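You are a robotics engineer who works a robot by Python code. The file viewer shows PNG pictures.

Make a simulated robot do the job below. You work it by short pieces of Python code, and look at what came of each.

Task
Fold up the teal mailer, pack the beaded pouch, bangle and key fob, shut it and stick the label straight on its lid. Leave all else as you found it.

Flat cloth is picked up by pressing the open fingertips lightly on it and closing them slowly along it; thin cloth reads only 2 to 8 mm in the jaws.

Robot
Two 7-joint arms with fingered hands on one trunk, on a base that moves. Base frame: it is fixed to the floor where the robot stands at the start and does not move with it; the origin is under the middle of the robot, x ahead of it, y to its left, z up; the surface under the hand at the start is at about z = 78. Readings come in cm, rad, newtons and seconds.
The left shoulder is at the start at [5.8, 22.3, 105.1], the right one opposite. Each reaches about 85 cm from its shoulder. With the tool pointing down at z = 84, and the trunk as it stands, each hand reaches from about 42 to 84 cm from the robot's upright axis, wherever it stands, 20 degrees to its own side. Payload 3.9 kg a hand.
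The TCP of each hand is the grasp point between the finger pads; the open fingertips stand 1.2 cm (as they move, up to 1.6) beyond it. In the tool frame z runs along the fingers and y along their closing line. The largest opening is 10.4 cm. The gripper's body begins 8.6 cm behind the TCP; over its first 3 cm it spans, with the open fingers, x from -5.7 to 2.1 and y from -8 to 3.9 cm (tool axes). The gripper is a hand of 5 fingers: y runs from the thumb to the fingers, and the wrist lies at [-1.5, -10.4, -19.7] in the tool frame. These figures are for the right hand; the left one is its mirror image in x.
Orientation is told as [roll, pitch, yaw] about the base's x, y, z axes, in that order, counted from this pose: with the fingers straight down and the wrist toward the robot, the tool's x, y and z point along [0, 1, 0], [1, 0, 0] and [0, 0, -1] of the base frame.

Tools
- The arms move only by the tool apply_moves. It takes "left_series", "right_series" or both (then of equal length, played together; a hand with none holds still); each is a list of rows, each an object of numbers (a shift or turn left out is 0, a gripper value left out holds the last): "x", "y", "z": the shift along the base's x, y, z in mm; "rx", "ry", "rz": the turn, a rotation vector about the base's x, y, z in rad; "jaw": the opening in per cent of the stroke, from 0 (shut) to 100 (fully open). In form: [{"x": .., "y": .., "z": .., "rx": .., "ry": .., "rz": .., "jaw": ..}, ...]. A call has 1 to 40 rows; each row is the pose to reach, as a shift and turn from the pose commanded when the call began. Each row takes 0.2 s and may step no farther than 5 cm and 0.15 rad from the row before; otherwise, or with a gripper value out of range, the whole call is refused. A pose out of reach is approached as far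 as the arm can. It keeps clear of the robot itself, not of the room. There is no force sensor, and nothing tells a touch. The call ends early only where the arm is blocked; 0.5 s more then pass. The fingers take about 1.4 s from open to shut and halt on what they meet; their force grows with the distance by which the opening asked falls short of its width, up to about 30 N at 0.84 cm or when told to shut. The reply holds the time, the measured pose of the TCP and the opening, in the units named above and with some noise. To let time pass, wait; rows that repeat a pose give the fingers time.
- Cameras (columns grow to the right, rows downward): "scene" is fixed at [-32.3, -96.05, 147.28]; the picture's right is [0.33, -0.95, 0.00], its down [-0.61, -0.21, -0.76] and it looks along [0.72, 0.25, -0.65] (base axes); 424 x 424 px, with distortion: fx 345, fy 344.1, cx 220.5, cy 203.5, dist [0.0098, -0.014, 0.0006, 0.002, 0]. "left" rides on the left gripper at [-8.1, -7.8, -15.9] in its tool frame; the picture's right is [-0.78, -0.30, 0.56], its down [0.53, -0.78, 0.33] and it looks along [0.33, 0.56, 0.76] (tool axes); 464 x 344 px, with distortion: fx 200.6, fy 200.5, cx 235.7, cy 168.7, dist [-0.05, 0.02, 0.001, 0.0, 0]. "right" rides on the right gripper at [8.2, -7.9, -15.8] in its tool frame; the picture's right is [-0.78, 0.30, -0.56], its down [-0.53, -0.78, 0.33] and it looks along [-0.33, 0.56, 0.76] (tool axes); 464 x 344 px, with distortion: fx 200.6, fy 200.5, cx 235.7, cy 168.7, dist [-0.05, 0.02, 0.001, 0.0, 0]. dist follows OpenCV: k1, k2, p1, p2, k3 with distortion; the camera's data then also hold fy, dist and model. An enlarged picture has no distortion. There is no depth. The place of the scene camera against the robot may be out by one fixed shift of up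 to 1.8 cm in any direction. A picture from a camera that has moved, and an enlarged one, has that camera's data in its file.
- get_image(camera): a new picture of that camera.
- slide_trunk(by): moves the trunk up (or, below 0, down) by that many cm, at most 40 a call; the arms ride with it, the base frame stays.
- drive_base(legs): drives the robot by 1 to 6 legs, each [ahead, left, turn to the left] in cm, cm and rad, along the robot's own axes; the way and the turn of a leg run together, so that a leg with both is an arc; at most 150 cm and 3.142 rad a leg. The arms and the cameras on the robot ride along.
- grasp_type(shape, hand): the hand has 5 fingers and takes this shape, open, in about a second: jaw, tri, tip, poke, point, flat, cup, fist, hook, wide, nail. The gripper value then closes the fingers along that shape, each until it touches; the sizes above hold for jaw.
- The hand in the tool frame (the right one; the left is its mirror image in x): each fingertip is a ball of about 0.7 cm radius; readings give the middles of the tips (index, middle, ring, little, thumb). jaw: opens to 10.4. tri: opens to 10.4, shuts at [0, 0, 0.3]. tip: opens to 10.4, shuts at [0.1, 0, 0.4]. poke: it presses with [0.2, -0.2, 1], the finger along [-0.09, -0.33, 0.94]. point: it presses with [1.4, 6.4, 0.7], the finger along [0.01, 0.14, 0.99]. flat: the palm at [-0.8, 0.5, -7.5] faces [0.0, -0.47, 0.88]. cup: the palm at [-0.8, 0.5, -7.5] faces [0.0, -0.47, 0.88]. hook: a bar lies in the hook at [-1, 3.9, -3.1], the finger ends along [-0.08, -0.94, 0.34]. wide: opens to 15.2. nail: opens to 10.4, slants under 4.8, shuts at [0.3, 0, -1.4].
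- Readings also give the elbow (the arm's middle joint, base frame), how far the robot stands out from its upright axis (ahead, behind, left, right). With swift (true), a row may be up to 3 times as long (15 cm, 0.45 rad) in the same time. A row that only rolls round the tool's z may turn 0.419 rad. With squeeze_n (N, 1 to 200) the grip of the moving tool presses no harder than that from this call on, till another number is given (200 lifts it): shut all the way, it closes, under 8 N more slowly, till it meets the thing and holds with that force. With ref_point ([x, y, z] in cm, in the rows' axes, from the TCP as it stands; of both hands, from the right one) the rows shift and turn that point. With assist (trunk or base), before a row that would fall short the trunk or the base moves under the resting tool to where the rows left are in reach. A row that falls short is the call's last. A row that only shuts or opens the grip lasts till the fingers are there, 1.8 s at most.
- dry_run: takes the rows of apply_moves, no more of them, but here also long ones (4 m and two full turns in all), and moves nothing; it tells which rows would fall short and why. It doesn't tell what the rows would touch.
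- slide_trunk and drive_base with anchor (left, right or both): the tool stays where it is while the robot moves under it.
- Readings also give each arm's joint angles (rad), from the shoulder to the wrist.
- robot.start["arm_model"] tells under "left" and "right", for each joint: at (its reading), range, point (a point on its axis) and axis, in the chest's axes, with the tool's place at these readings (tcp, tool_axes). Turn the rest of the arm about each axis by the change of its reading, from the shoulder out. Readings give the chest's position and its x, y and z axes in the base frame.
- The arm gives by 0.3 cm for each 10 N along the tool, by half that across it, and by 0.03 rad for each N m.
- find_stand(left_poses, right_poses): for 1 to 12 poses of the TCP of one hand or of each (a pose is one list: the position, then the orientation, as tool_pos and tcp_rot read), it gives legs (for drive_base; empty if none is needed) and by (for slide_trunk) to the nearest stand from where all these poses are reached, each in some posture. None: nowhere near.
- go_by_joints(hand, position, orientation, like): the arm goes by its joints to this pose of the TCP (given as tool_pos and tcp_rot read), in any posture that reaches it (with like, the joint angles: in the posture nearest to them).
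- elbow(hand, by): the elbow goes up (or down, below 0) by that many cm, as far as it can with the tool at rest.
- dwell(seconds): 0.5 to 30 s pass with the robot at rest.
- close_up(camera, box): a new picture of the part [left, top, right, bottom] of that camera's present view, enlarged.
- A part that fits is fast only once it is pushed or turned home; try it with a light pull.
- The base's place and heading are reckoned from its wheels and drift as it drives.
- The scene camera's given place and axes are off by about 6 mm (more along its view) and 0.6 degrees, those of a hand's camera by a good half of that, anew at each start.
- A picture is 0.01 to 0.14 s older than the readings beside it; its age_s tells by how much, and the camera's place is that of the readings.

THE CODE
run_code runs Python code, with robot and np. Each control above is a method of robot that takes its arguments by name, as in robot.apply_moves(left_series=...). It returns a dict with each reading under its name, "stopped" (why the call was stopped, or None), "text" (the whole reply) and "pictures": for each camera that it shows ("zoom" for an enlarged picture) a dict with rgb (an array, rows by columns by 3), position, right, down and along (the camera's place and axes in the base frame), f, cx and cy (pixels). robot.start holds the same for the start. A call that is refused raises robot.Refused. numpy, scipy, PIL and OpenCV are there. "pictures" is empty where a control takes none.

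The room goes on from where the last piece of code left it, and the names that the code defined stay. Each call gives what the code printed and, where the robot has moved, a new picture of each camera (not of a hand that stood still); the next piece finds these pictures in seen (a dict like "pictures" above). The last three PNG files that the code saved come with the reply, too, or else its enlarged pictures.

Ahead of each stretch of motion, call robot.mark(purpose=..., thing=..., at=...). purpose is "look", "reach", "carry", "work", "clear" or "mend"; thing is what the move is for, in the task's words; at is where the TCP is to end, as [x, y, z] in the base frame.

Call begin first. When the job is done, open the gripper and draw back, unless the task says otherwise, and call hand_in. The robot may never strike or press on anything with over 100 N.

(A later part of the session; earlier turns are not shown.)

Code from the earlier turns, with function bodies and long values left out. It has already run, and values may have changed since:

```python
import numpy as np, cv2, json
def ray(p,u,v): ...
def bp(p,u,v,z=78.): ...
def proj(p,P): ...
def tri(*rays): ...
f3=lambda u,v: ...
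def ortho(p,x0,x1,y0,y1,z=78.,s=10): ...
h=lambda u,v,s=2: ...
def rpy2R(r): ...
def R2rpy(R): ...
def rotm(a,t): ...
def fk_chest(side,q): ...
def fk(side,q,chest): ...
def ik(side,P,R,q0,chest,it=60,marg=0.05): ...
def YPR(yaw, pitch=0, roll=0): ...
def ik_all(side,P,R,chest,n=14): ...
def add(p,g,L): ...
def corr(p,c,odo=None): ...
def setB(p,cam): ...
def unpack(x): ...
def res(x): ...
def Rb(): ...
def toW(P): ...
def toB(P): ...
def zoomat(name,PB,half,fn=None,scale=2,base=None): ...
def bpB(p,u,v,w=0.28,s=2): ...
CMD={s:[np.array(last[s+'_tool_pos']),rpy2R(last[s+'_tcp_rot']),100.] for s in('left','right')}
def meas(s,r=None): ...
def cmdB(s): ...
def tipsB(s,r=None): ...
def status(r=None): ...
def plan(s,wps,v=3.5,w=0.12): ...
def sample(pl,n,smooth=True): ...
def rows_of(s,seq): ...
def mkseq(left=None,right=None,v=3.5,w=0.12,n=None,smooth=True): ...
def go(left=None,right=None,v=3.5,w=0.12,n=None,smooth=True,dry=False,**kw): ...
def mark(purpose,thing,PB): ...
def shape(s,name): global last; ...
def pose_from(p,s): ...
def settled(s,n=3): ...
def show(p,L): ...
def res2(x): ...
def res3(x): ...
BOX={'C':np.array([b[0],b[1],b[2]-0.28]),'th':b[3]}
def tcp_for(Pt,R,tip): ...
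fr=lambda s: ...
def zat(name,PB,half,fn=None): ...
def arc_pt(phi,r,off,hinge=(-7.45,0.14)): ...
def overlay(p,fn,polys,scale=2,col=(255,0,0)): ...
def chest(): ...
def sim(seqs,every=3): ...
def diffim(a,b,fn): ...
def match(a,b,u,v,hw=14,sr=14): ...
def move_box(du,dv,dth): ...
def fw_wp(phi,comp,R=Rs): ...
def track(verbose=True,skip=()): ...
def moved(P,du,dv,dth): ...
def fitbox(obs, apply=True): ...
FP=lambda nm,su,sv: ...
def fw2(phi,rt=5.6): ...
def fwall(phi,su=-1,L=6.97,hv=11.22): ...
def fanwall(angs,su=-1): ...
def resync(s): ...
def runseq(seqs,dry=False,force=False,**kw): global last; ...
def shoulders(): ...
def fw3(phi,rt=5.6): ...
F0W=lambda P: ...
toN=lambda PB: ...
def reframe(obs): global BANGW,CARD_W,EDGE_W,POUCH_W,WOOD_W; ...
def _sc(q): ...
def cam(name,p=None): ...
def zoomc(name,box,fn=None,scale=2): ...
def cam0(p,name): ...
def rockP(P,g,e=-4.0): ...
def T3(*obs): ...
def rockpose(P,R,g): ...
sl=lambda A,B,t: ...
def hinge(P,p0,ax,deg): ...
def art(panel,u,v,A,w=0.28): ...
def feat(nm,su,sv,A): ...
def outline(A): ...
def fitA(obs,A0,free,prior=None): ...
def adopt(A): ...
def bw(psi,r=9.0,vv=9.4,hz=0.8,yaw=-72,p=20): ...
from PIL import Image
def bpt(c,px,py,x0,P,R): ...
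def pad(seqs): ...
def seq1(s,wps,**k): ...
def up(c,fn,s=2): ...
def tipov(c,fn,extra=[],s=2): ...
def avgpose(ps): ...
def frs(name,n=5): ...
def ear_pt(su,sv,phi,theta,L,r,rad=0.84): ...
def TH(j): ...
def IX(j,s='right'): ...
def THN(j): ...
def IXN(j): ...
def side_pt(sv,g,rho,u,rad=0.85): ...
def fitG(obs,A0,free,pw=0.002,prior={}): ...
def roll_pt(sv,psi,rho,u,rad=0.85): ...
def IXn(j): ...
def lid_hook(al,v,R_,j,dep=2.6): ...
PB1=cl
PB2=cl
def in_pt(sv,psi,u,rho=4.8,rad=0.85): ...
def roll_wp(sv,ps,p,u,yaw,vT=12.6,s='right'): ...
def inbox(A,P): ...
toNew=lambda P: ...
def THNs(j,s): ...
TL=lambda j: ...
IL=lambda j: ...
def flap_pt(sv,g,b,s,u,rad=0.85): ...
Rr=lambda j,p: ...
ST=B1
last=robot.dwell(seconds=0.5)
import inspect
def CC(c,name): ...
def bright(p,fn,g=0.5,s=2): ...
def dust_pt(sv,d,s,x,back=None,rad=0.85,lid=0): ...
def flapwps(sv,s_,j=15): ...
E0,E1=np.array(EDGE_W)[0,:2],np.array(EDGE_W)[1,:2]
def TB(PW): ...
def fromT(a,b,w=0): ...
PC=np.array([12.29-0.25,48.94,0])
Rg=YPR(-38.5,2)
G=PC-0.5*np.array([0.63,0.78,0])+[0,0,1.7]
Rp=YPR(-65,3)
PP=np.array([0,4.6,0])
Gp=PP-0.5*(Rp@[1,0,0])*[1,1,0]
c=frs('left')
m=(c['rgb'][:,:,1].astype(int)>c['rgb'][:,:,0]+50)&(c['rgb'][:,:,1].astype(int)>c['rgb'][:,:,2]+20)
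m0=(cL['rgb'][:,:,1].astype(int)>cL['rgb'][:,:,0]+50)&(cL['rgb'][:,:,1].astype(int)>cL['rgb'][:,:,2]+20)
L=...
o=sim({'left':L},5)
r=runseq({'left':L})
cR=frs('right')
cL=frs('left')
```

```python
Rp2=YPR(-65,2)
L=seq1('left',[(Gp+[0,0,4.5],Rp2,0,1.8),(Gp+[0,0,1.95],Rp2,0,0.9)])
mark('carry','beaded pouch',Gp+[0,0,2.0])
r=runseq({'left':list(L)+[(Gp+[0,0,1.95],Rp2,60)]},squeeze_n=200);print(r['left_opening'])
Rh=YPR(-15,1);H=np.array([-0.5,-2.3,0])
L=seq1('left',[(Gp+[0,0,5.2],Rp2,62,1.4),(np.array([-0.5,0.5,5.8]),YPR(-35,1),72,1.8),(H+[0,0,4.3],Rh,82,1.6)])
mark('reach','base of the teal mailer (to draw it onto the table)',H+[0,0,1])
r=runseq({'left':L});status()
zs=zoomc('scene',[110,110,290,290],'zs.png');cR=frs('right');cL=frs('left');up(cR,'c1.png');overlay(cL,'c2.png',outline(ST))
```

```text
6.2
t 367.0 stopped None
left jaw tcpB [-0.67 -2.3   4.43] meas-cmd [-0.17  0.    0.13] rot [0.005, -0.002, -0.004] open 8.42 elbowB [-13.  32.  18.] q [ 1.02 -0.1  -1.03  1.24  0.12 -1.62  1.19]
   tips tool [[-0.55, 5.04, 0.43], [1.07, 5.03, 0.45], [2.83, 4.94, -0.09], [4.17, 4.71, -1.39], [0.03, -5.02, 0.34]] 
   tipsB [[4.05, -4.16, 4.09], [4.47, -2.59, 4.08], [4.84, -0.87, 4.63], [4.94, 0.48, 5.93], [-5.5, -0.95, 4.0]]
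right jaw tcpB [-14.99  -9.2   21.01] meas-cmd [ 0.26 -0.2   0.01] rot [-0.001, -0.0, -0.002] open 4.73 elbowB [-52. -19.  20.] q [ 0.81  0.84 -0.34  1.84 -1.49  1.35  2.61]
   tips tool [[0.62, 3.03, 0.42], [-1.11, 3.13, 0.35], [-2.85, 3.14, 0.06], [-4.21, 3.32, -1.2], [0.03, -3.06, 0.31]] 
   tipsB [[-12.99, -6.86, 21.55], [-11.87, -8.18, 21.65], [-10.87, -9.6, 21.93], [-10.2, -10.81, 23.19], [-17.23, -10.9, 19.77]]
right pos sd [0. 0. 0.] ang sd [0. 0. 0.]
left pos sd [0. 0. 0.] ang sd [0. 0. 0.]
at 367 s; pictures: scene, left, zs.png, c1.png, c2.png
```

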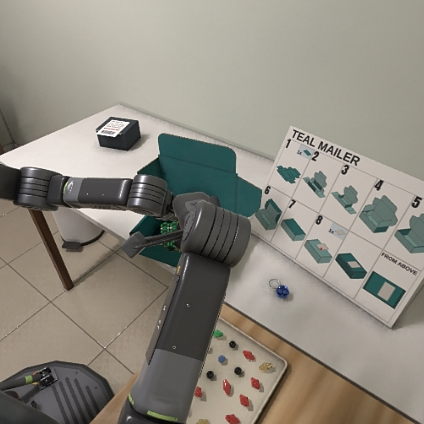

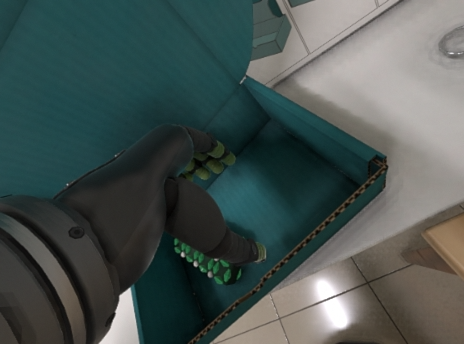

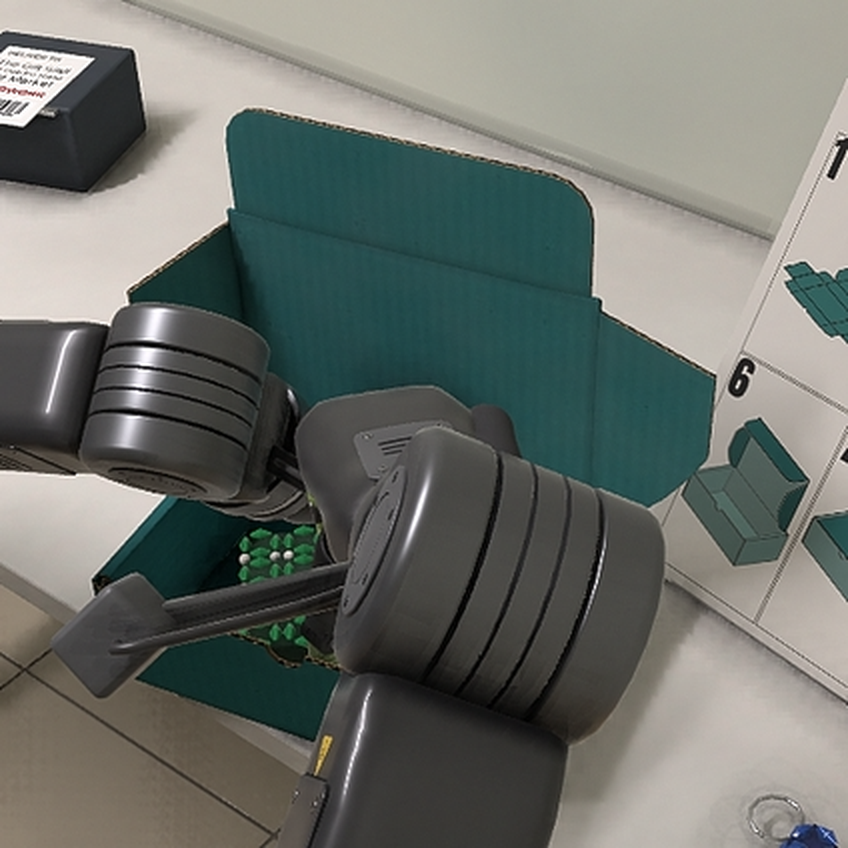

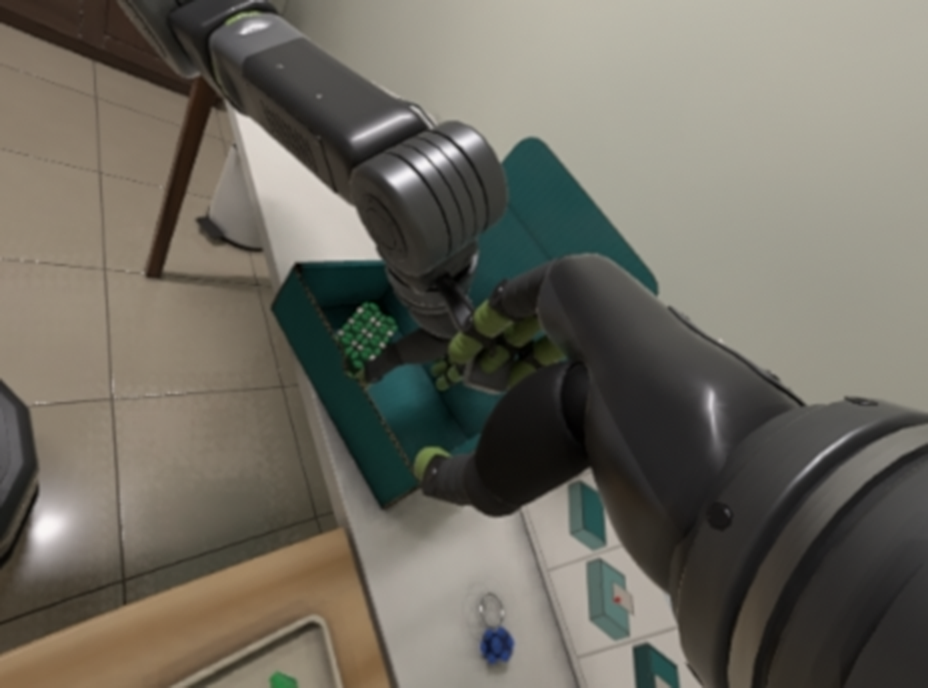

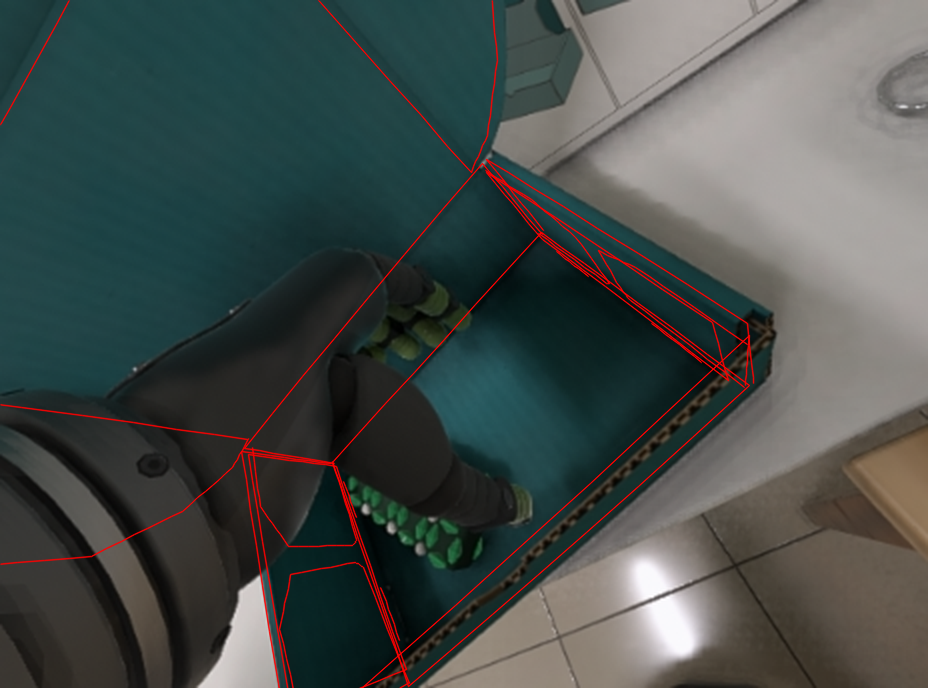

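```python
print(type(PB1),[k for k in PB1 if k!='rgb'],PB1['position'],PB2['position'])
def crop(c,box,fn,s=6):
    Image.fromarray(c['rgb']).crop(box).resize(((box[2]-box[0])*s,(box[3]-box[1])*s),Image.LANCZOS).save(fn)
up(PB1,'c1.png');up(PB2,'c2.png')
P,e=T3((PB1,735,61),(PB2,647,60));print(P,e,TB(toW(P)),TB(toW(bpB(PB1,735,61,0.65))),TB(toW(bpB(PB2,647,60,0.65))))
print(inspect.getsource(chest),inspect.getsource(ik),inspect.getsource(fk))
```

```text
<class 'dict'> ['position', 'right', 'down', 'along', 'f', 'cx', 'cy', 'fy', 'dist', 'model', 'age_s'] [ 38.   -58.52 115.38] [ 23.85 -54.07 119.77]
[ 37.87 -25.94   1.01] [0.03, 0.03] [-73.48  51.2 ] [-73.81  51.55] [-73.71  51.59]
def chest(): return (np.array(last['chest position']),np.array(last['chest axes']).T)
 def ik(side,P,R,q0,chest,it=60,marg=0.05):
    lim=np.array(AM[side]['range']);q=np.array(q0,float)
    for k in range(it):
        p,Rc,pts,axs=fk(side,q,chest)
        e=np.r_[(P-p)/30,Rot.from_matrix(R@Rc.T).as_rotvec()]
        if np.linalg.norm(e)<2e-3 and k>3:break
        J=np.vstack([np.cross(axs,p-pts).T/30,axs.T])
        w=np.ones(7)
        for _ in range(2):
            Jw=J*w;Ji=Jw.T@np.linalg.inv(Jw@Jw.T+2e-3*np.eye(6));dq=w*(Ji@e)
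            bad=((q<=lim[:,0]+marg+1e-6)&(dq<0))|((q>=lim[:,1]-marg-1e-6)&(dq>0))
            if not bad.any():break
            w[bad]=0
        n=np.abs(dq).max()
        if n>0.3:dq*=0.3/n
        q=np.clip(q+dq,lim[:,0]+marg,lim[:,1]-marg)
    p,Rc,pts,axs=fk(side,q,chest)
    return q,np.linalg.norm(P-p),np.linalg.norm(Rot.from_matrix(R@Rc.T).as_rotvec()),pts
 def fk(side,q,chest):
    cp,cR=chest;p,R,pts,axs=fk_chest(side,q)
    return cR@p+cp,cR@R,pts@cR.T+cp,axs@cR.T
at 367 s; pictures: c1.png, c2.png
```

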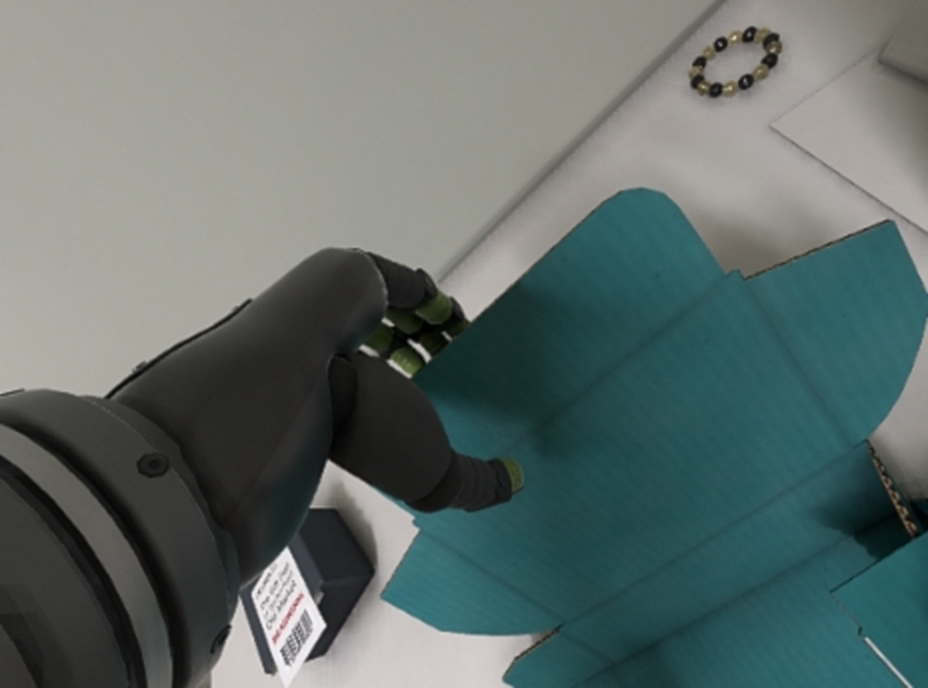

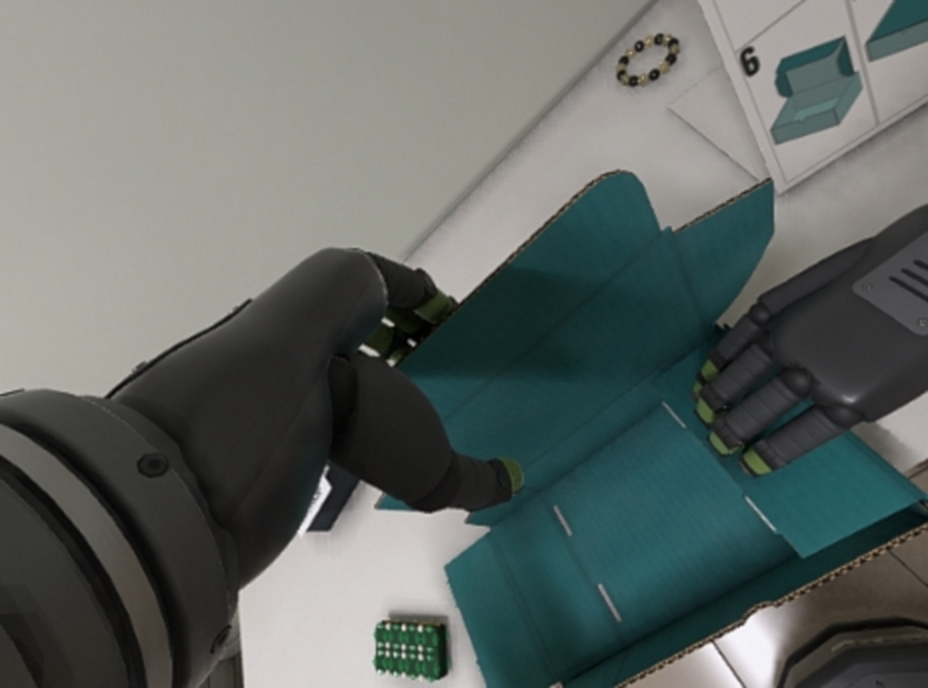

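```python
for nm,c,px,py,w in(('foot',PB1,770,126,.2),('foot2',PB1,880,50,.2),('foot3',PB1,927,233,.2),('strut',PB1,882,58,0.3),('wall',PB1,725,5,0),('wall2',PB1,440,282,0),('foot',PB2,667,107,.2),('footf',PB2,762,181,.2),('cardBL',PB2,781,191,.2),('wall',PB2,655,3,0),('wall2',PB2,410,255,0),('pouch',PB2,410,647,2.3)):
    print(nm,TB(toW(bpB(c,px,py,w))))
e=(E1-E0)/np.linalg.norm(E1-E0);nrm=np.array([e[1],-e[0]]);thT=np.arctan2(nrm[1],nrm[0]);print('table normal',np.degrees(thT),'box yaw in table',np.degrees(BOX['th']-thT))
def base(): return np.array(last['robot x, y, heading'])
def hypo(PW,RW,stance):
    # pose relative to a candidate stance (a,b,heading deg in table frame) -> same relative pose for the present base
    S=fromT(stance[0],stance[1]);hs=thT+np.radians(stance[2]);b=base();Rz=rotm([0,0,1],b[2]-hs)
    P=Rz@(PW-[S[0],S[1],0])+[b[0],b[1],0];return P,Rz@RW
def RT(yaw,pitch=0,roll=0): return rotm([0,0,1],thT)@YPR(yaw,pitch,roll)
for st in((-24,-30,16),(-28,-28,16),(-30,-28,30),(-30,-27,45)):
    for yaw,pit in((-85,2),(-65,15),(-55,35)):
        P,R=hypo(fromT(-73.6,51.4,1.3),RT(yaw,pit),st)
        r=robot.find_stand(right_poses=[[float(x) for x in np.r_[P,R2rpy(R)]]])
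        print(st,yaw,pit,r.get('legs'),r.get('by'),r['text'][:100] if 'legs' not in r else '')
```

```text
foot [-69.4   42.82]
foot2 [-78.54  41.36]
foot3 [-66.7   27.01]
strut [-77.84  40.55]
wall [-79.96  59.57]
wall2 [-33.19  59.28]
foot [-69.47  43.02]
footf [-66.87  26.31]
cardBL [-66.87  24.1 ]
wall [-82.15  60.13]
wall2 [-29.68  59.39]
pouch [-8.16  9.11]
table normal -16.829947410836237 box yaw in table 13.521357183124735
(-24, -30, 16) -85 2 [[15.0, -15.0, 0.0]] -10.0 
(-24, -30, 16) -65 15 [[7.5, -7.5, 0.0]] -20.0 
(-24, -30, 16) -55 35 [[7.5, -7.5, 0.0]] -10.0 
(-28, -28, 16) -85 2 [[15.0, -7.5, 0.0]] -10.0 
(-28, -28, 16) -65 15 [[15.0, -7.5, 0.0]] 0.0 
(-28, -28, 16) -55 35 [] -20.0 
(-30, -28, 30) -85 2 [[7.5, -7.5, 0.0]] -20.0 
(-30, -28, 30) -65 15 [[7.5, -7.5, 0.0]] -10.0 
(-30, -28, 30) -55 35 [] -20.0 
(-30, -27, 45) -85 2 [[7.5, -7.5, 0.0]] -10.0 
(-30, -27, 45) -65 15 [[7.5, -7.5, 0.0]] 0.0 
(-30, -27, 45) -55 35 [] -10.0
at 367 s; pictures: scene
```

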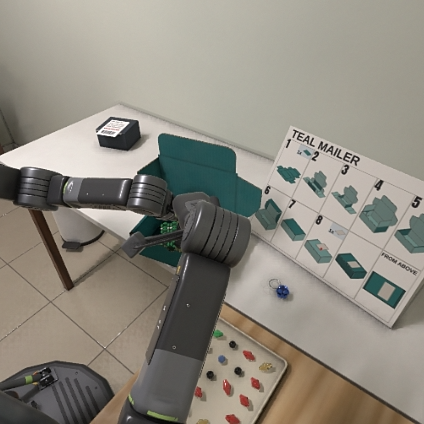

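```python
Cn=toB(fromT(-14,11.8));dy=18-np.degrees(BOX['th']-thT);print(Cn,dy)
def boxpose(t): return Cn*t,rotm([0,0,1],np.radians(dy*t))
Hh=H+[0,0,1.03]
L1=seq1('left',[(H+[0,0,2.0],Rh,82,1.2),(Hh,Rh,82,0.6)])
mark('reach','base of the teal mailer (to draw it onto the table)',Hh)
r=runseq({'left':L1});print((toB(meas('left')[0])-cmdB('left')[0]).round(2),tipsB('left').round(1).tolist())
wps=[]
for t in(0.08,0.5,0.92,1):
    c,Rz=boxpose(t);wps.append((c+Rz@Hh,Rz@Rh,82,1.2 if t in(0.08,1) else 2.6))
L=seq1('left',wps);o=sim({'left':L},5)
assert max(e for s in o for _,_,e in o[s])<0.3
mark('carry','teal mailer (slide it onto the table)',L[-1][0])
r=runseq({'left':L})
adopt({'x':Cn[0],'y':Cn[1],'yaw':dy});status()
zs=zoomc('scene',[20,70,200,250],'zs.png');cL=frs('left');overlay(cL,'c2.png',outline(ST));overlay(zs,'c1.png',outline(ST))
```

```text
[13.47 41.11  0.  ] 4.478642816875265
[ 0.06 -0.18  0.3 ] [[4.3, -4.3, 1.0], [4.6, -2.7, 1.0], [5.1, -1.1, 1.4], [5.6, 0.4, 3.0], [-5.5, -1.1, 1.0]]
left 0 tcp [-0.4 -1.9  1. ] elbow [-11.  33.  18.] wrist [-10.   2.  21.] q [ 1.1 -0.1 -1.2  1.2  0.2 -1.5  1.3] err 0.0
left 5 tcp [2.3 6.3 1. ] elbow [-8. 40. 17.] wrist [-8. 10. 21.] q [ 1.   0.2 -1.2  1.5  0.3 -1.6  1.3] err 0.0
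left 10 tcp [ 6.7 19.5  1. ] elbow [-7. 53. 17.] wrist [-3. 23. 21.] q [ 0.9  0.6 -1.1  1.8  0.3 -1.5  1.3] err 0.0
left 15 tcp [11.1 32.6  1. ] elbow [-9. 65. 21.] wrist [ 1. 36. 21.] q [ 0.8  1.  -1.   1.9  0.5 -1.3  1.2] err 0.0
left 20 tcp [13.2 38.8  1. ] elbow [-10.  69.  24.] wrist [ 3. 42. 21.] q [ 0.7  1.1 -0.9  1.9  0.6 -1.2  1.2] err 0.0
t 373.0 stopped None
left jaw tcpB [-0.58 -2.18  1.35] meas-cmd [-0.08  0.12  0.32] rot [0.006, -0.0, -0.002] open 8.6 elbowB [-21.  30.  25.] q [ 0.78  1.14 -0.99  1.91  0.58 -1.16  1.17]
   tips tool [[-0.55, 5.04, 0.43], [1.09, 5.05, 0.42], [2.79, 5.03, 0.07], [4.31, 4.98, -1.43], [0.0, -5.02, 0.22]] 
   tipsB [[4.15, -4.03, 1.0], [4.59, -2.45, 1.02], [5.0, -0.8, 1.38], [5.33, 0.68, 2.89], [-5.42, -0.88, 1.05]]
right jaw tcpB [-32.33 -47.88  21.1 ] meas-cmd [ 0.22 -0.17  0.1 ] rot [-0.001, -0.0, -0.002] open 4.73 elbowB [-70. -55.  20.] q [ 0.8   0.84 -0.34  1.84 -1.49  1.35  2.61]
   tips tool [[0.62, 3.03, 0.42], [-1.11, 3.13, 0.35], [-2.85, 3.14, 0.06], [-4.21, 3.32, -1.2], [0.03, -3.06, 0.31]] 
   tipsB [[-30.16, -45.7, 21.64], [-29.14, -47.1, 21.74], [-28.25, -48.6, 22.02], [-27.69, -49.85, 23.28], [-34.69, -49.4, 19.86]]
left pos sd [0. 0. 0.] ang sd [0. 0. 0.]
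at 373 s; pictures: scene, left, zs.png, c2.png, c1.png
```

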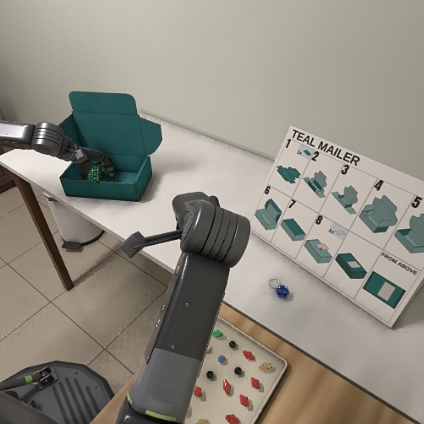

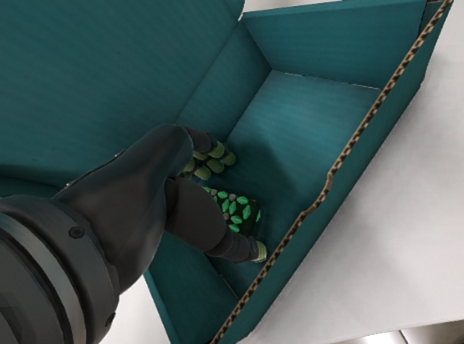

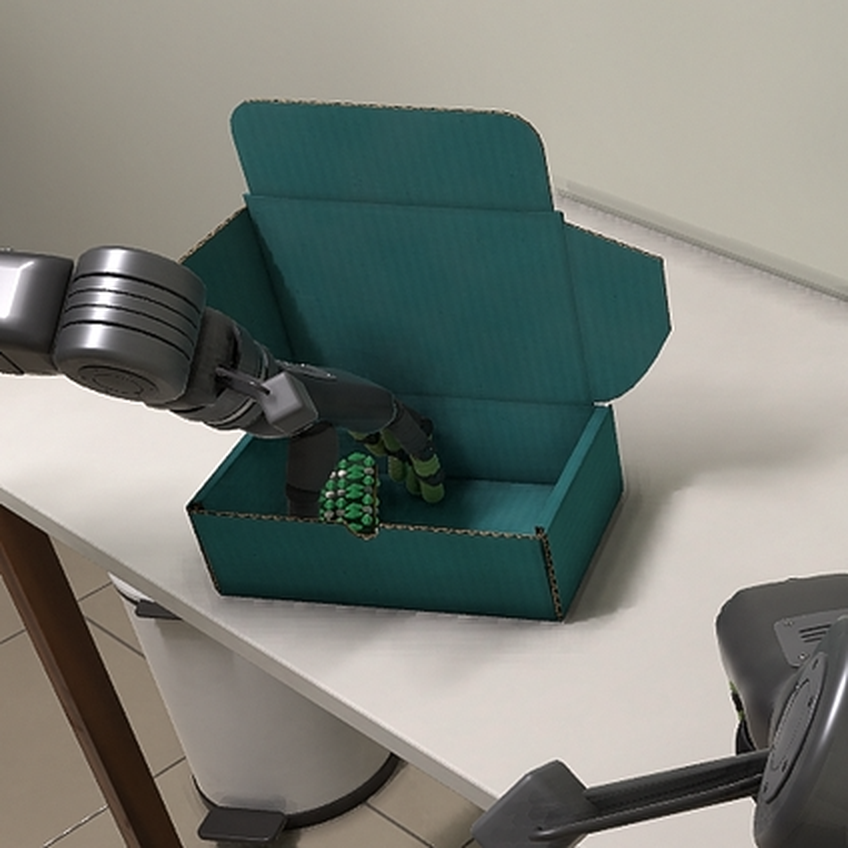

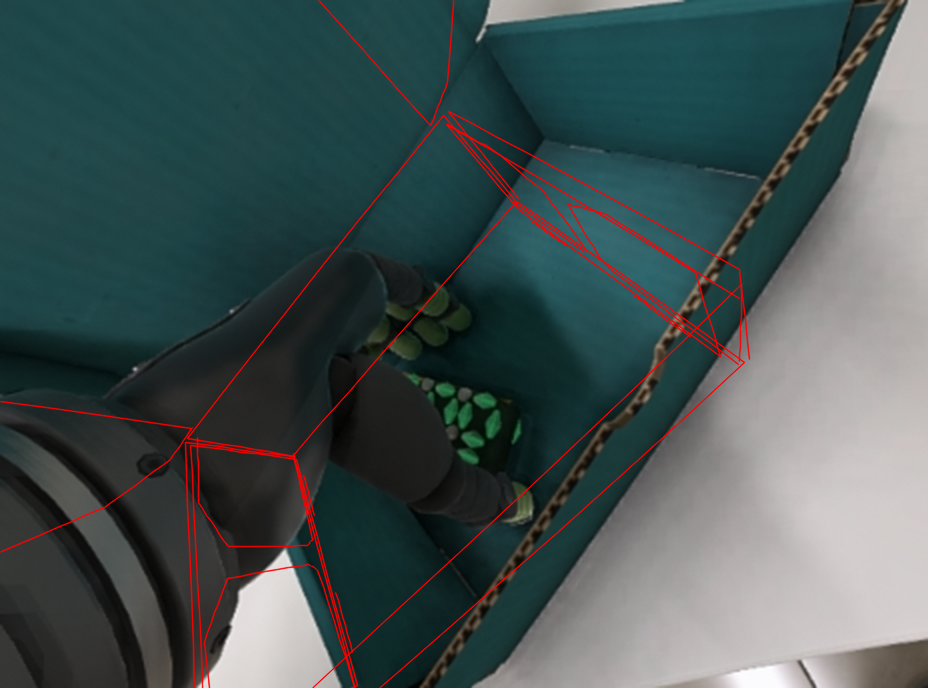

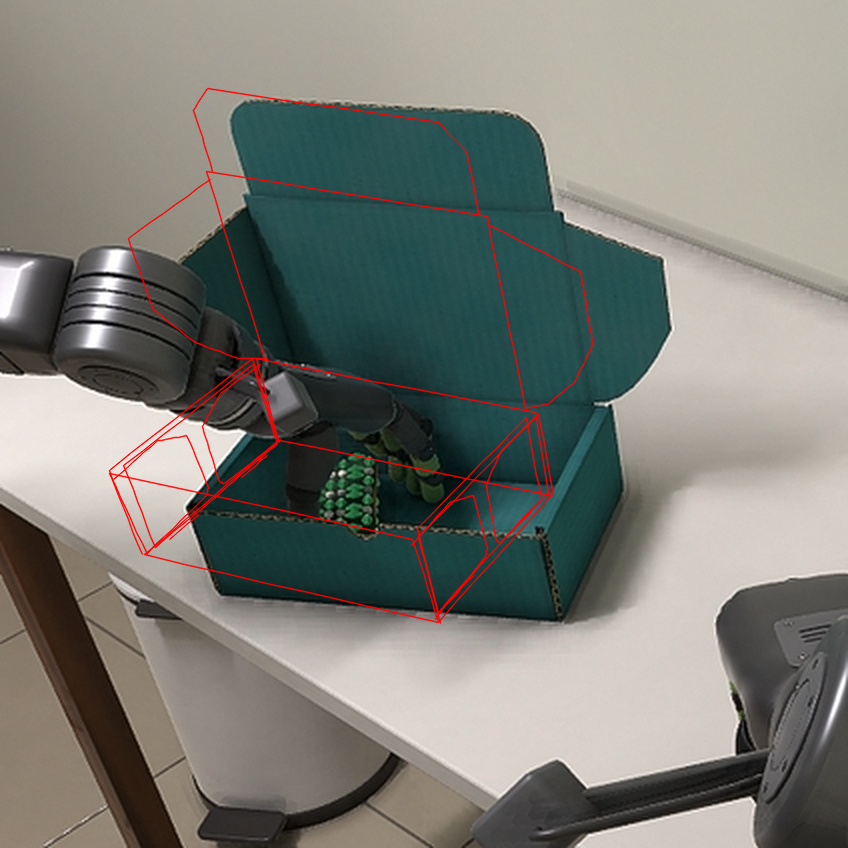

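```python
obsS=[(zs,'lid',28.78,10.43,.14,244,195),(zs,'lid',28.78,-10.43,.14,563,212),(zs,'dust',25.95,-16.53,.14,663,259),(zs,'dust',20.72,-16.55,.14,670,330),(zs,'front',-14.41,11.22,.14,191,513),(zs,'front',-14.41,-11.22,.14,541,537),(zs,'base',-7.55,-11.7,0,563,622),(zs,'base',-7.55,11.7,0,218,594),(zs,'base',7.5,-11.74,0,624,490),(zs,'front',-14.41,0,.14,365,525)]
A0=dict(ST);A0.update(y=-6,yaw=12)
As=fitG(obsS,A0,['x','y','yaw','lid','back','front'],prior={'back':0.03})
obsL=[(cL,'base',7.28,-10.7,.28,543,139),(cL,'back',14.5,-10.45,.28,478,42),(cL,'front',-14.41,-1.13,.14,661,349),(cL,'front',-14.41,1.13,.14,612,425),(cL,'base',-7.55,-11.3,0,843,168)]
Al=fitG(obsL,As,['x','y','yaw'])
print([inbox(Al,p) for p in tipsB('left')],TB(toW([As['x'],As['y'],0])))
for px in((428,385),(452,432)): print(inbox(Al,bpB(cL,*px,2.6)))
zq=zoomc('scene',[75,155,125,205],'c1.png');z3=zoomc('left',[170,150,290,270],'c3.png')
```

```text
{'x': 0.39, 'y': -5.88, 'yaw': 11.92, 'lid': 0.76, 'back': 90.96, 'front': 85.68} res [0.01 0.04 0.05 0.1  0.06 0.1  0.15 0.15 0.13 0.1 ]
{'x': 0.01, 'y': -6.33, 'yaw': 12.24} res [0.02 0.03 0.1  0.02 0.32]
[array([4.53, 1.37, 1.  ]), array([5.29, 2.82, 1.02]), array([6.05, 4.34, 1.38]), array([6.68, 5.72, 2.89]), array([-4.16,  6.48,  1.05])] [-19.48  13.99]
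[1.84 4.73 2.6 ]
[-0.92  5.53  2.6 ]
at 373 s; pictures: c1.png, c3.png
```

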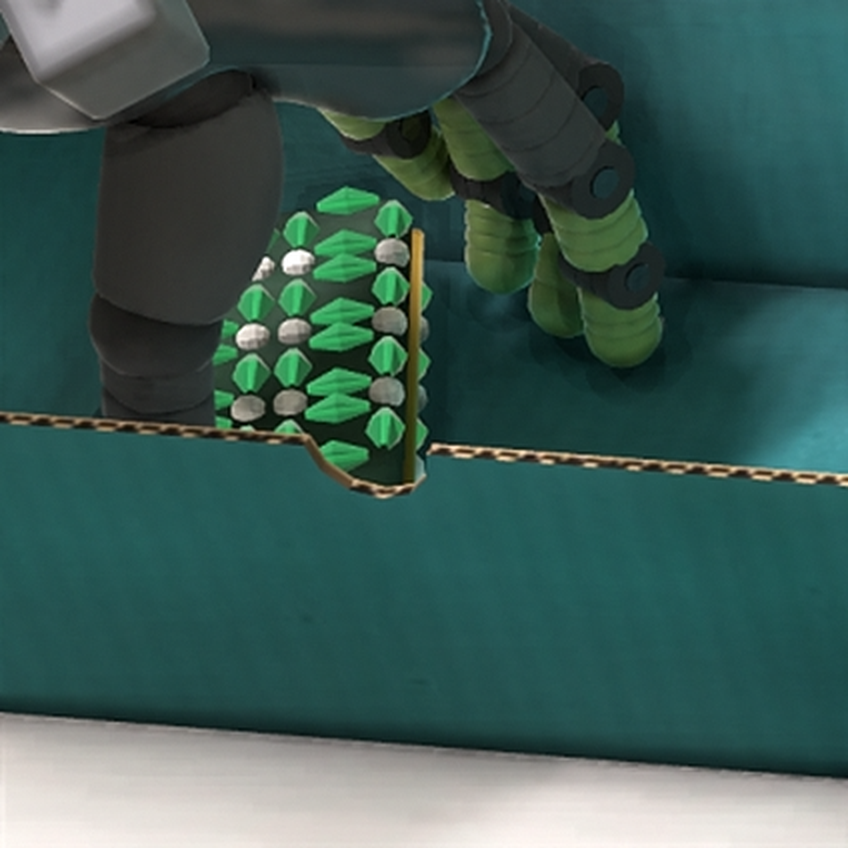

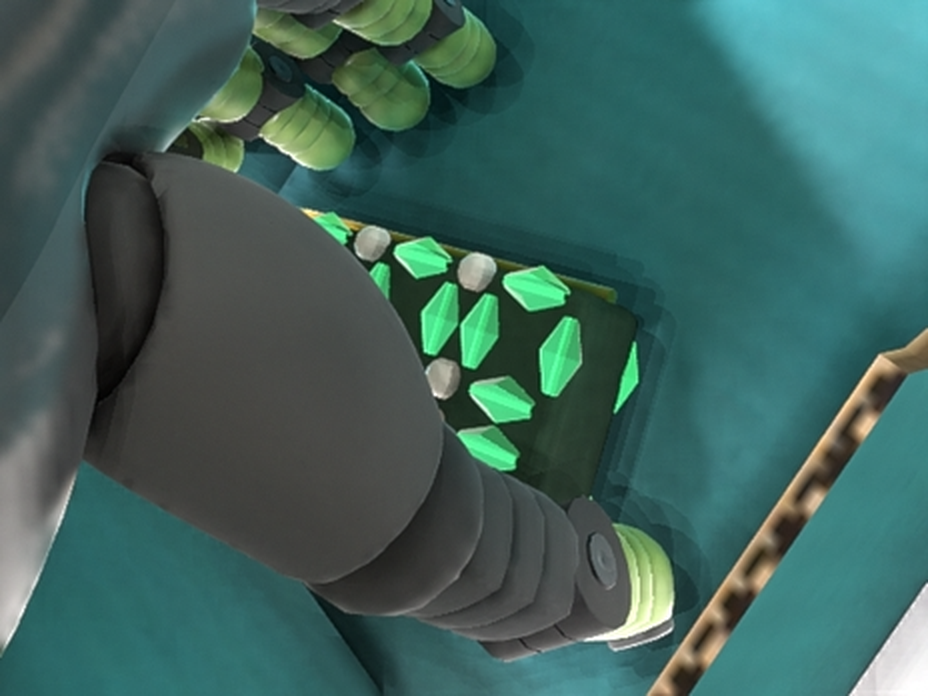

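```python
A=dict(As);A.update(x=0.15,y=-6.15,yaw=12.1);adopt(A);ST.update(lid=1,back=90.5,front=85.7)
b1=bpB(z3,477,272,2.6);b2=bpB(z3,372,243,2.6);b3=bpB(z3,442,378,2.6);print(b1,b2,b3)
sb=[bpB(zq,*p,2.6) for p in((387,390),(389,320),(391,252),(289,402),(293,331),(297,262))];print(np.array(sb))
d=(sb[2]-sb[0]);d/=np.linalg.norm(d);n_=np.array([-d[1],d[0],0]);c=b2+n_*2.12
print('centre',c,'dir',np.degrees(np.arctan2(d[1],d[0])),[ (c+i*4.75*d+k*2.4*n_).round(1) for i in(1,-1) for k in(1,-1)])
print(cmdB('left')[0],tipsB('left'),TB(BOX['C']),np.degrees(BOX['th']-thT))
```

```text
[-0.55  3.77  2.6 ] [1.66 4.6  2.6 ] [-1.12  5.38  2.6 ]
[[-0.12  3.92  2.6 ]
 [ 2.09  4.74  2.6 ]
 [ 4.32  5.56  2.6 ]
 [-0.7   5.59  2.6 ]
 [ 1.54  6.42  2.6 ]
 [ 3.78  7.24  2.6 ]]
centre [0.92 6.59 2.6 ] dir 20.311307381415592 [array([ 4.5, 10.5,  2.6]), array([6.2, 6. , 2.6]), array([-4.4,  7.2,  2.6]), array([-2.7,  2.7,  2.6])]
[0.17 3.9  1.03] [[ 4.36  1.24  1.  ]
 [ 5.11  2.69  1.02]
 [ 5.87  4.21  1.38]
 [ 6.49  5.59  2.89]
 [-4.34  6.32  1.05]] [-19.8   13.84] 30.099999999999998
at 373 s; pictures: none, as the robot has not moved
```

```python
b=base();Rz=rotm([0,0,1],b[2])
PWr=np.array([b[0],b[1],BOX['C'][2]])+Rz@[33,-27,22];RWr=Rz@YPR(45,20)
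q,ep,er,pts=ik('right',PWr,RWr,[0.6,0.8,-0.3,2.1,1.5,-1.3,-0.5],chest());print(q,ep,TB(pts).round(0),(pts[:,2]-78).round(0))
q0=np.array(last['right_joint angles'])
for t in np.linspace(0,1,7):
    p,Rc,pts,_=fk('right',q0+(q-q0)*t,chest());print(round(t,2),TB(p).round(0),round(p[2]-78),'wrist',TB(pts[5]).round(0),round(pts[5][2]-78))
robot.mark(purpose='reach',thing='right dust flap of the teal mailer',at=[round(float(x),1) for x in PWr])
r=robot.go_by_joints(hand='right',position=[float(x) for x in PWr],orientation=[float(x) for x in R2rpy(RWr)],like=[float(x) for x in q]);last=r
print(r['text'][:300]);CMD['right']=[PWr,RWr,CMD['right'][2]];status()
```

```text
[-0.18  0.98  0.68  2.41  1.66 -1.26 -0.23] 0.0012945876318202479 [[-53. -46.]
 [-60. -48.]
 [-68. -51.]
 [-86. -58.]
 [-86. -50.]
 [-82. -34.]
 [-80. -30.]] [36. 36. 30. 19. 24. 37. 34.]
0.0 [-69.  -4.] 21 wrist [-83. -13.] 37
0.17 [-65.  -5.] 33 wrist [-84. -17.] 36
0.33 [-70.  -6.] 44 wrist [-85. -20.] 35
0.5 [-79.  -6.] 47 wrist [-85. -24.] 35
0.67 [-84.  -6.] 40 wrist [-84. -28.] 36
0.83 [-80. -10.] 30 wrist [-84. -31.] 36
1.0 [-73. -20.] 22 wrist [-82. -34.] 37
time_s: 378.5
left_tool_pos: [40.03, -29.25, 79.42]
left_tcp_rot: [-0.002, -0.018, -0.243]
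left_opening: 8.37
left_shape: jaw
left_fingertips: [[-0.55, 5.04, 0.43], [1.11, 4.99, 0.33], [2.79, 5.03, 0.07], [4.28, 5.15, -1.62], [0.11, -5.14, 0.31]]
left_joint angles: [0.775, 1.141, -0.99, 1.911, 0.581
t 378.5 stopped None
left jaw tcpB [0.02 4.02 1.33] meas-cmd [-0.15  0.12  0.3 ] rot [-0.002, 0.0, -0.002] open 8.37 elbowB [-13.  40.  25.] q [ 0.78  1.14 -0.99  1.91  0.58 -1.15  1.17]
   tips tool [[-0.55, 5.04, 0.43], [1.11, 4.99, 0.33], [2.79, 5.03, 0.07], [4.28, 5.15, -1.62], [0.11, -5.14, 0.31]] 
   tipsB [[4.26, 1.22, 1.0], [4.97, 2.73, 1.09], [5.77, 4.2, 1.35], [6.54, 5.49, 3.04], [-4.49, 6.46, 0.93]]
right jaw tcpB [-55.95 -28.9   21.95] meas-cmd [ 0.05 -0.1  -0.05] rot [-0.0, -0.003, 0.001] open 4.74 elbowB [-100.  -22.   27.] q [-0.63  1.19  0.94  2.42  1.77 -0.95 -0.27]
   tips tool [[0.62, 3.03, 0.42], [-1.11, 3.13, 0.35], [-2.85, 3.14, 0.06], [-4.21, 3.32, -1.2], [0.03, -3.06, 0.31]] 
   tipsB [[-52.96, -28.3, 22.6], [-52.9, -30.03, 22.7], [-53.0, -31.77, 22.98], [-53.27, -33.13, 24.23], [-58.71, -28.85, 20.61]]
at 379 s; pictures: scene, right
```

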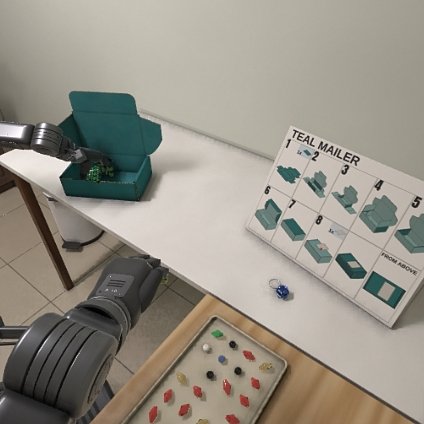

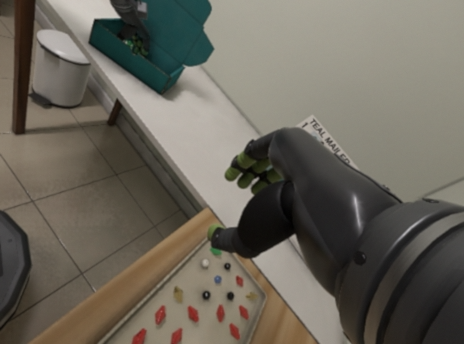

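```python
def leg_to(a,bb,hd):
    b=base();S=fromT(a,bb)[:2];th=thT+np.radians(hd)-b[2];d=rotm([0,0,1],-b[2])[:2,:2]@(S-b[:2])
    V=np.eye(2) if abs(th)<1e-4 else np.array([[np.sin(th),-(1-np.cos(th))],[1-np.cos(th),np.sin(th)]])/th
    x=np.linalg.solve(V,d);return [float(x[0]),float(x[1]),float(th)]
def ride(s,b0,b1):
    Rz=rotm([0,0,1],b1[2]-b0[2]);CMD[s][0]=Rz@(CMD[s][0]-[b0[0],b0[1],0])+[b1[0],b1[1],0];CMD[s][1]=Rz@CMD[s][1]
cs0=cam('scene',fr('scene'));cL0=frs('left')
lg=leg_to(-28.5,-31,14);print(lg);b0=base()
mark('reach','right dust flap of the teal mailer',[-5,-22,20])
r=robot.drive_base(legs=[lg],anchor='left');last=r;print(r['stopped'],[l for l in r['text'].split('\n') if not l.startswith(('left_','right_'))])
b1=base();ride('right',b0,b1);status();print(TB([b1[0],b1[1],0]),np.degrees(b1[2]-thT))
cs=cam('scene',fr('scene'));up(cs,'c1.png');cL=frs('left');overlay(cL,'c2.png',outline(ST))
```

```text
left pos sd [0. 0. 0.] ang sd [0. 0. 0.]
[13.938555947971608, 9.830041742077942, 0.510608100022619]
None ['time_s: 383.3', 'trunk travel left (down, up): [-25.5, 13.7]', 'robot x, y, heading: [-3.88, -28.34, -0.062]', 'stands out: [51.7, 39.2, 40.4, 60.8]', 'chest position: [-5.18, -28.67, 113.78]', 'chest axes: [[0.9958, -0.0612, -0.0682], [0.0615, 0.9981, 0.0015], [0.068, -0.0057, 0.9977]]']
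t 383.3 stopped None
left jaw tcpB [-0.09  3.49  1.38] meas-cmd [-0.26 -0.41  0.35] rot [0.002, -0.002, -0.011] open 8.36 elbowB [-8. 40. 15.] q [ 0.91  0.42 -1.25  1.96  0.34 -1.51  1.13]
   tips tool [[-0.55, 5.04, 0.43], [1.1, 4.93, 0.43], [2.79, 5.03, 0.07], [4.28, 5.14, -1.62], [0.04, -5.02, 0.34]] 
   tipsB [[4.12, 0.66, 1.04], [4.79, 2.17, 1.05], [5.66, 3.62, 1.41], [6.42, 4.9, 3.11], [-4.51, 5.86, 0.95]]
right jaw tcpB [-19.17 -20.85  21.93] meas-cmd [-0.44 -0.44 -0.07] rot [0.001, -0.002, 0.004] open 4.74 elbowB [-61. -35.  26.] q [-0.63  1.19  0.94  2.42  1.76 -0.95 -0.27]
   tips tool [[0.62, 3.03, 0.42], [-1.11, 3.13, 0.35], [-2.85, 3.14, 0.06], [-4.21, 3.32, -1.2], [0.03, -3.06, 0.31]] 
   tipsB [[-16.83, -18.88, 22.58], [-15.95, -20.37, 22.68], [-15.2, -21.94, 22.96], [-14.79, -23.27, 24.2], [-21.62, -22.14, 20.59]]
[-28.15 -30.45] 13.277609081025133
left pos sd [0. 0. 0.] ang sd [0. 0. 0.]
at 383 s; pictures: scene, right, left, c1.png, c2.png
```

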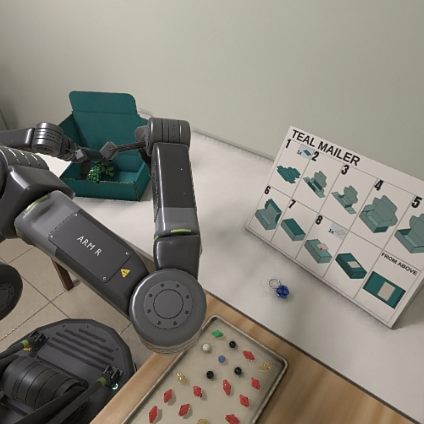

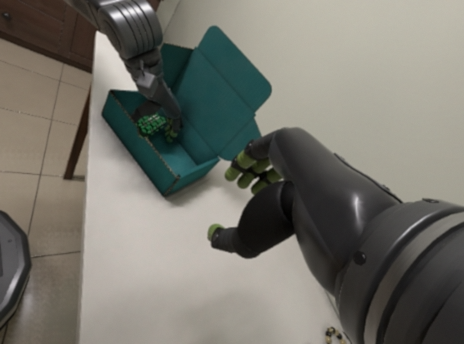

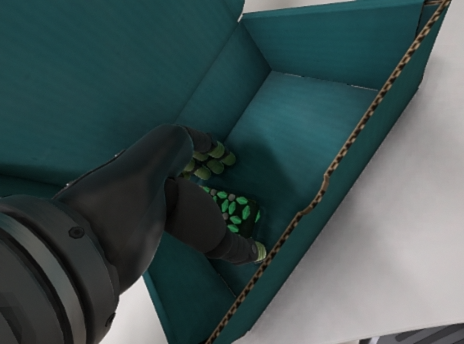

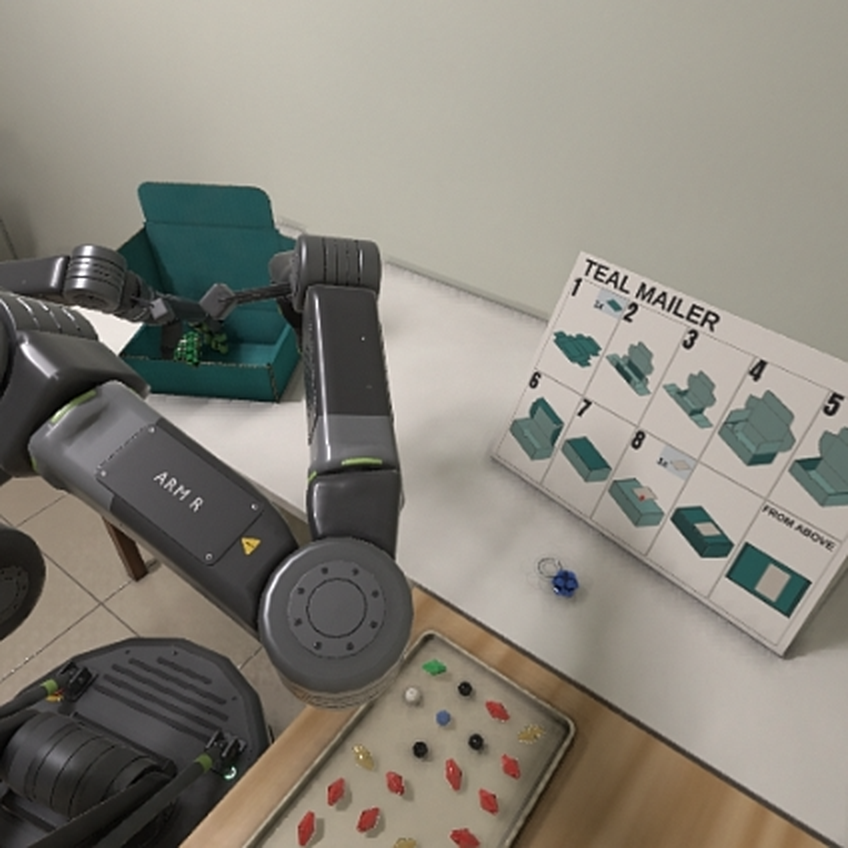

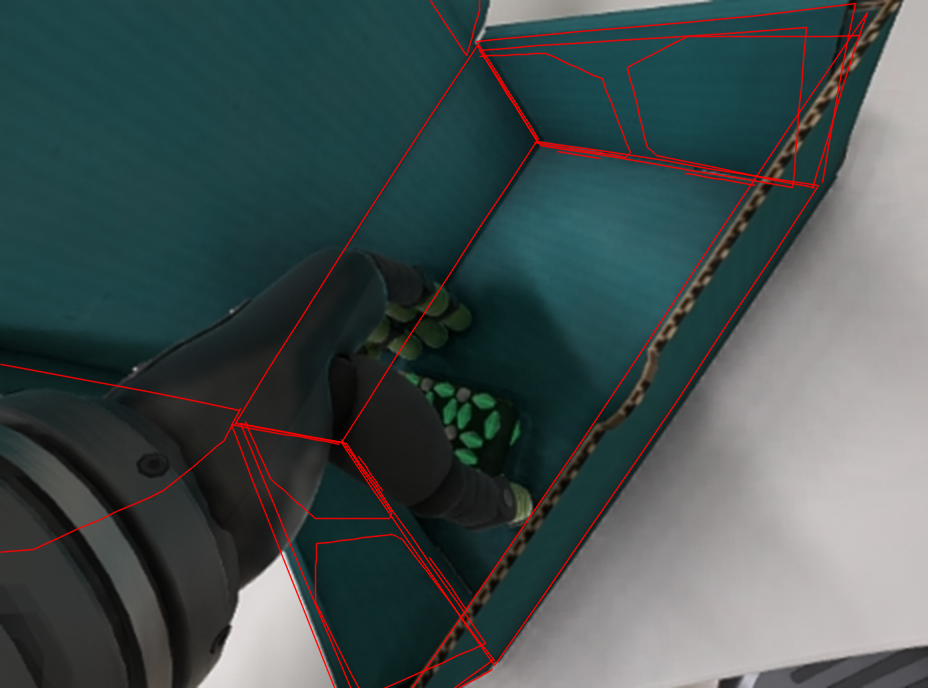

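```python
for w in(-15,-5,3): print('hip front',w,TB(toW(bpB(cs,45,575,w))))
print('base front',TB(toW(bpB(cs,200,645,-58))),TB(toW(bpB(cs,272,735,-58))))
assert max(TB(toW(bpB(cs,45,575,w)))[1] for w in(-5,3))<-14
lg=leg_to(-27,-24.3,25);print(lg);b0=base()
r=robot.drive_base(legs=[lg],anchor='left');last=r;print(r['stopped'],[l for l in r['text'].split('\n') if not l.startswith(('left_','right_'))])
b1=base();ride('right',b0,b1);status();print(TB([b1[0],b1[1],0]),np.degrees(b1[2]-thT))
cs=cam('scene',fr('scene'));up(cs,'c1.png');cL=frs('left');cR=frs('right');up(cL,'c2.png');up(cR,'c3.png')
```

```text
hip front -15 [-19.47 -22.06]
hip front -5 [-29.36 -23.99]
hip front 3 [-37.27 -25.53]
base front [-17.72  -4.75] [-42.48  -8.72]
[6.1955539311787575, -0.9262553104835767, 0.20459431774199527]
None ['time_s: 385.8', 'trunk travel left (down, up): [-25.5, 13.6]', 'robot x, y, heading: [2.05, -29.01, 0.134]', 'stands out: [44.9, 39.2, 35.2, 60.9]', 'chest position: [1.22, -29.48, 114.04]', 'chest axes: [[0.9885, 0.1353, -0.0679], [-0.1355, 0.9908, 0.0019], [0.0675, 0.0073, 0.9977]]']
t 385.8 stopped None
left jaw tcpB [-0.05  3.05  1.38] meas-cmd [-0.22 -0.85  0.35] rot [0.004, -0.001, -0.019] open 8.7 elbowB [-7. 39. 14.] q [ 0.89  0.27 -1.36  2.02  0.29 -1.56  1.1 ]
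   tips tool [[-0.63, 4.91, 0.48], [1.14, 4.98, 0.47], [2.79, 5.03, 0.07], [4.28, 5.14, -1.62], [0.01, -5.11, 0.28]] 
   tipsB [[3.99, 0.18, 0.99], [4.88, 1.7, 1.0], [5.7, 3.14, 1.41], [6.47, 4.41, 3.11], [-4.55, 5.47, 1.02]]
right jaw tcpB [ -6.75 -17.53  22.04] meas-cmd [-0.08 -0.41  0.04] rot [0.002, 0.0, 0.004] open 4.74 elbowB [-45. -40.  27.] q [-0.63  1.19  0.94  2.42  1.76 -0.95 -0.27]
   tips tool [[0.62, 3.03, 0.42], [-1.11, 3.13, 0.35], [-2.85, 3.14, 0.06], [-4.21, 3.32, -1.2], [0.03, -3.06, 0.31]] 
   tipsB [[-4.85, -15.14, 22.69], [-3.69, -16.43, 22.79], [-2.65, -17.83, 23.06], [-1.98, -19.05, 24.3], [-8.91, -19.27, 20.7]]
[-27.08 -24.58] 24.50758186558927
left pos sd [0. 0. 0.] ang sd [0. 0. 0.]
right pos sd [0. 0. 0.] ang sd [0. 0. 0.]
at 386 s; pictures: scene, right, left, c1.png, c2.png, c3.png
```

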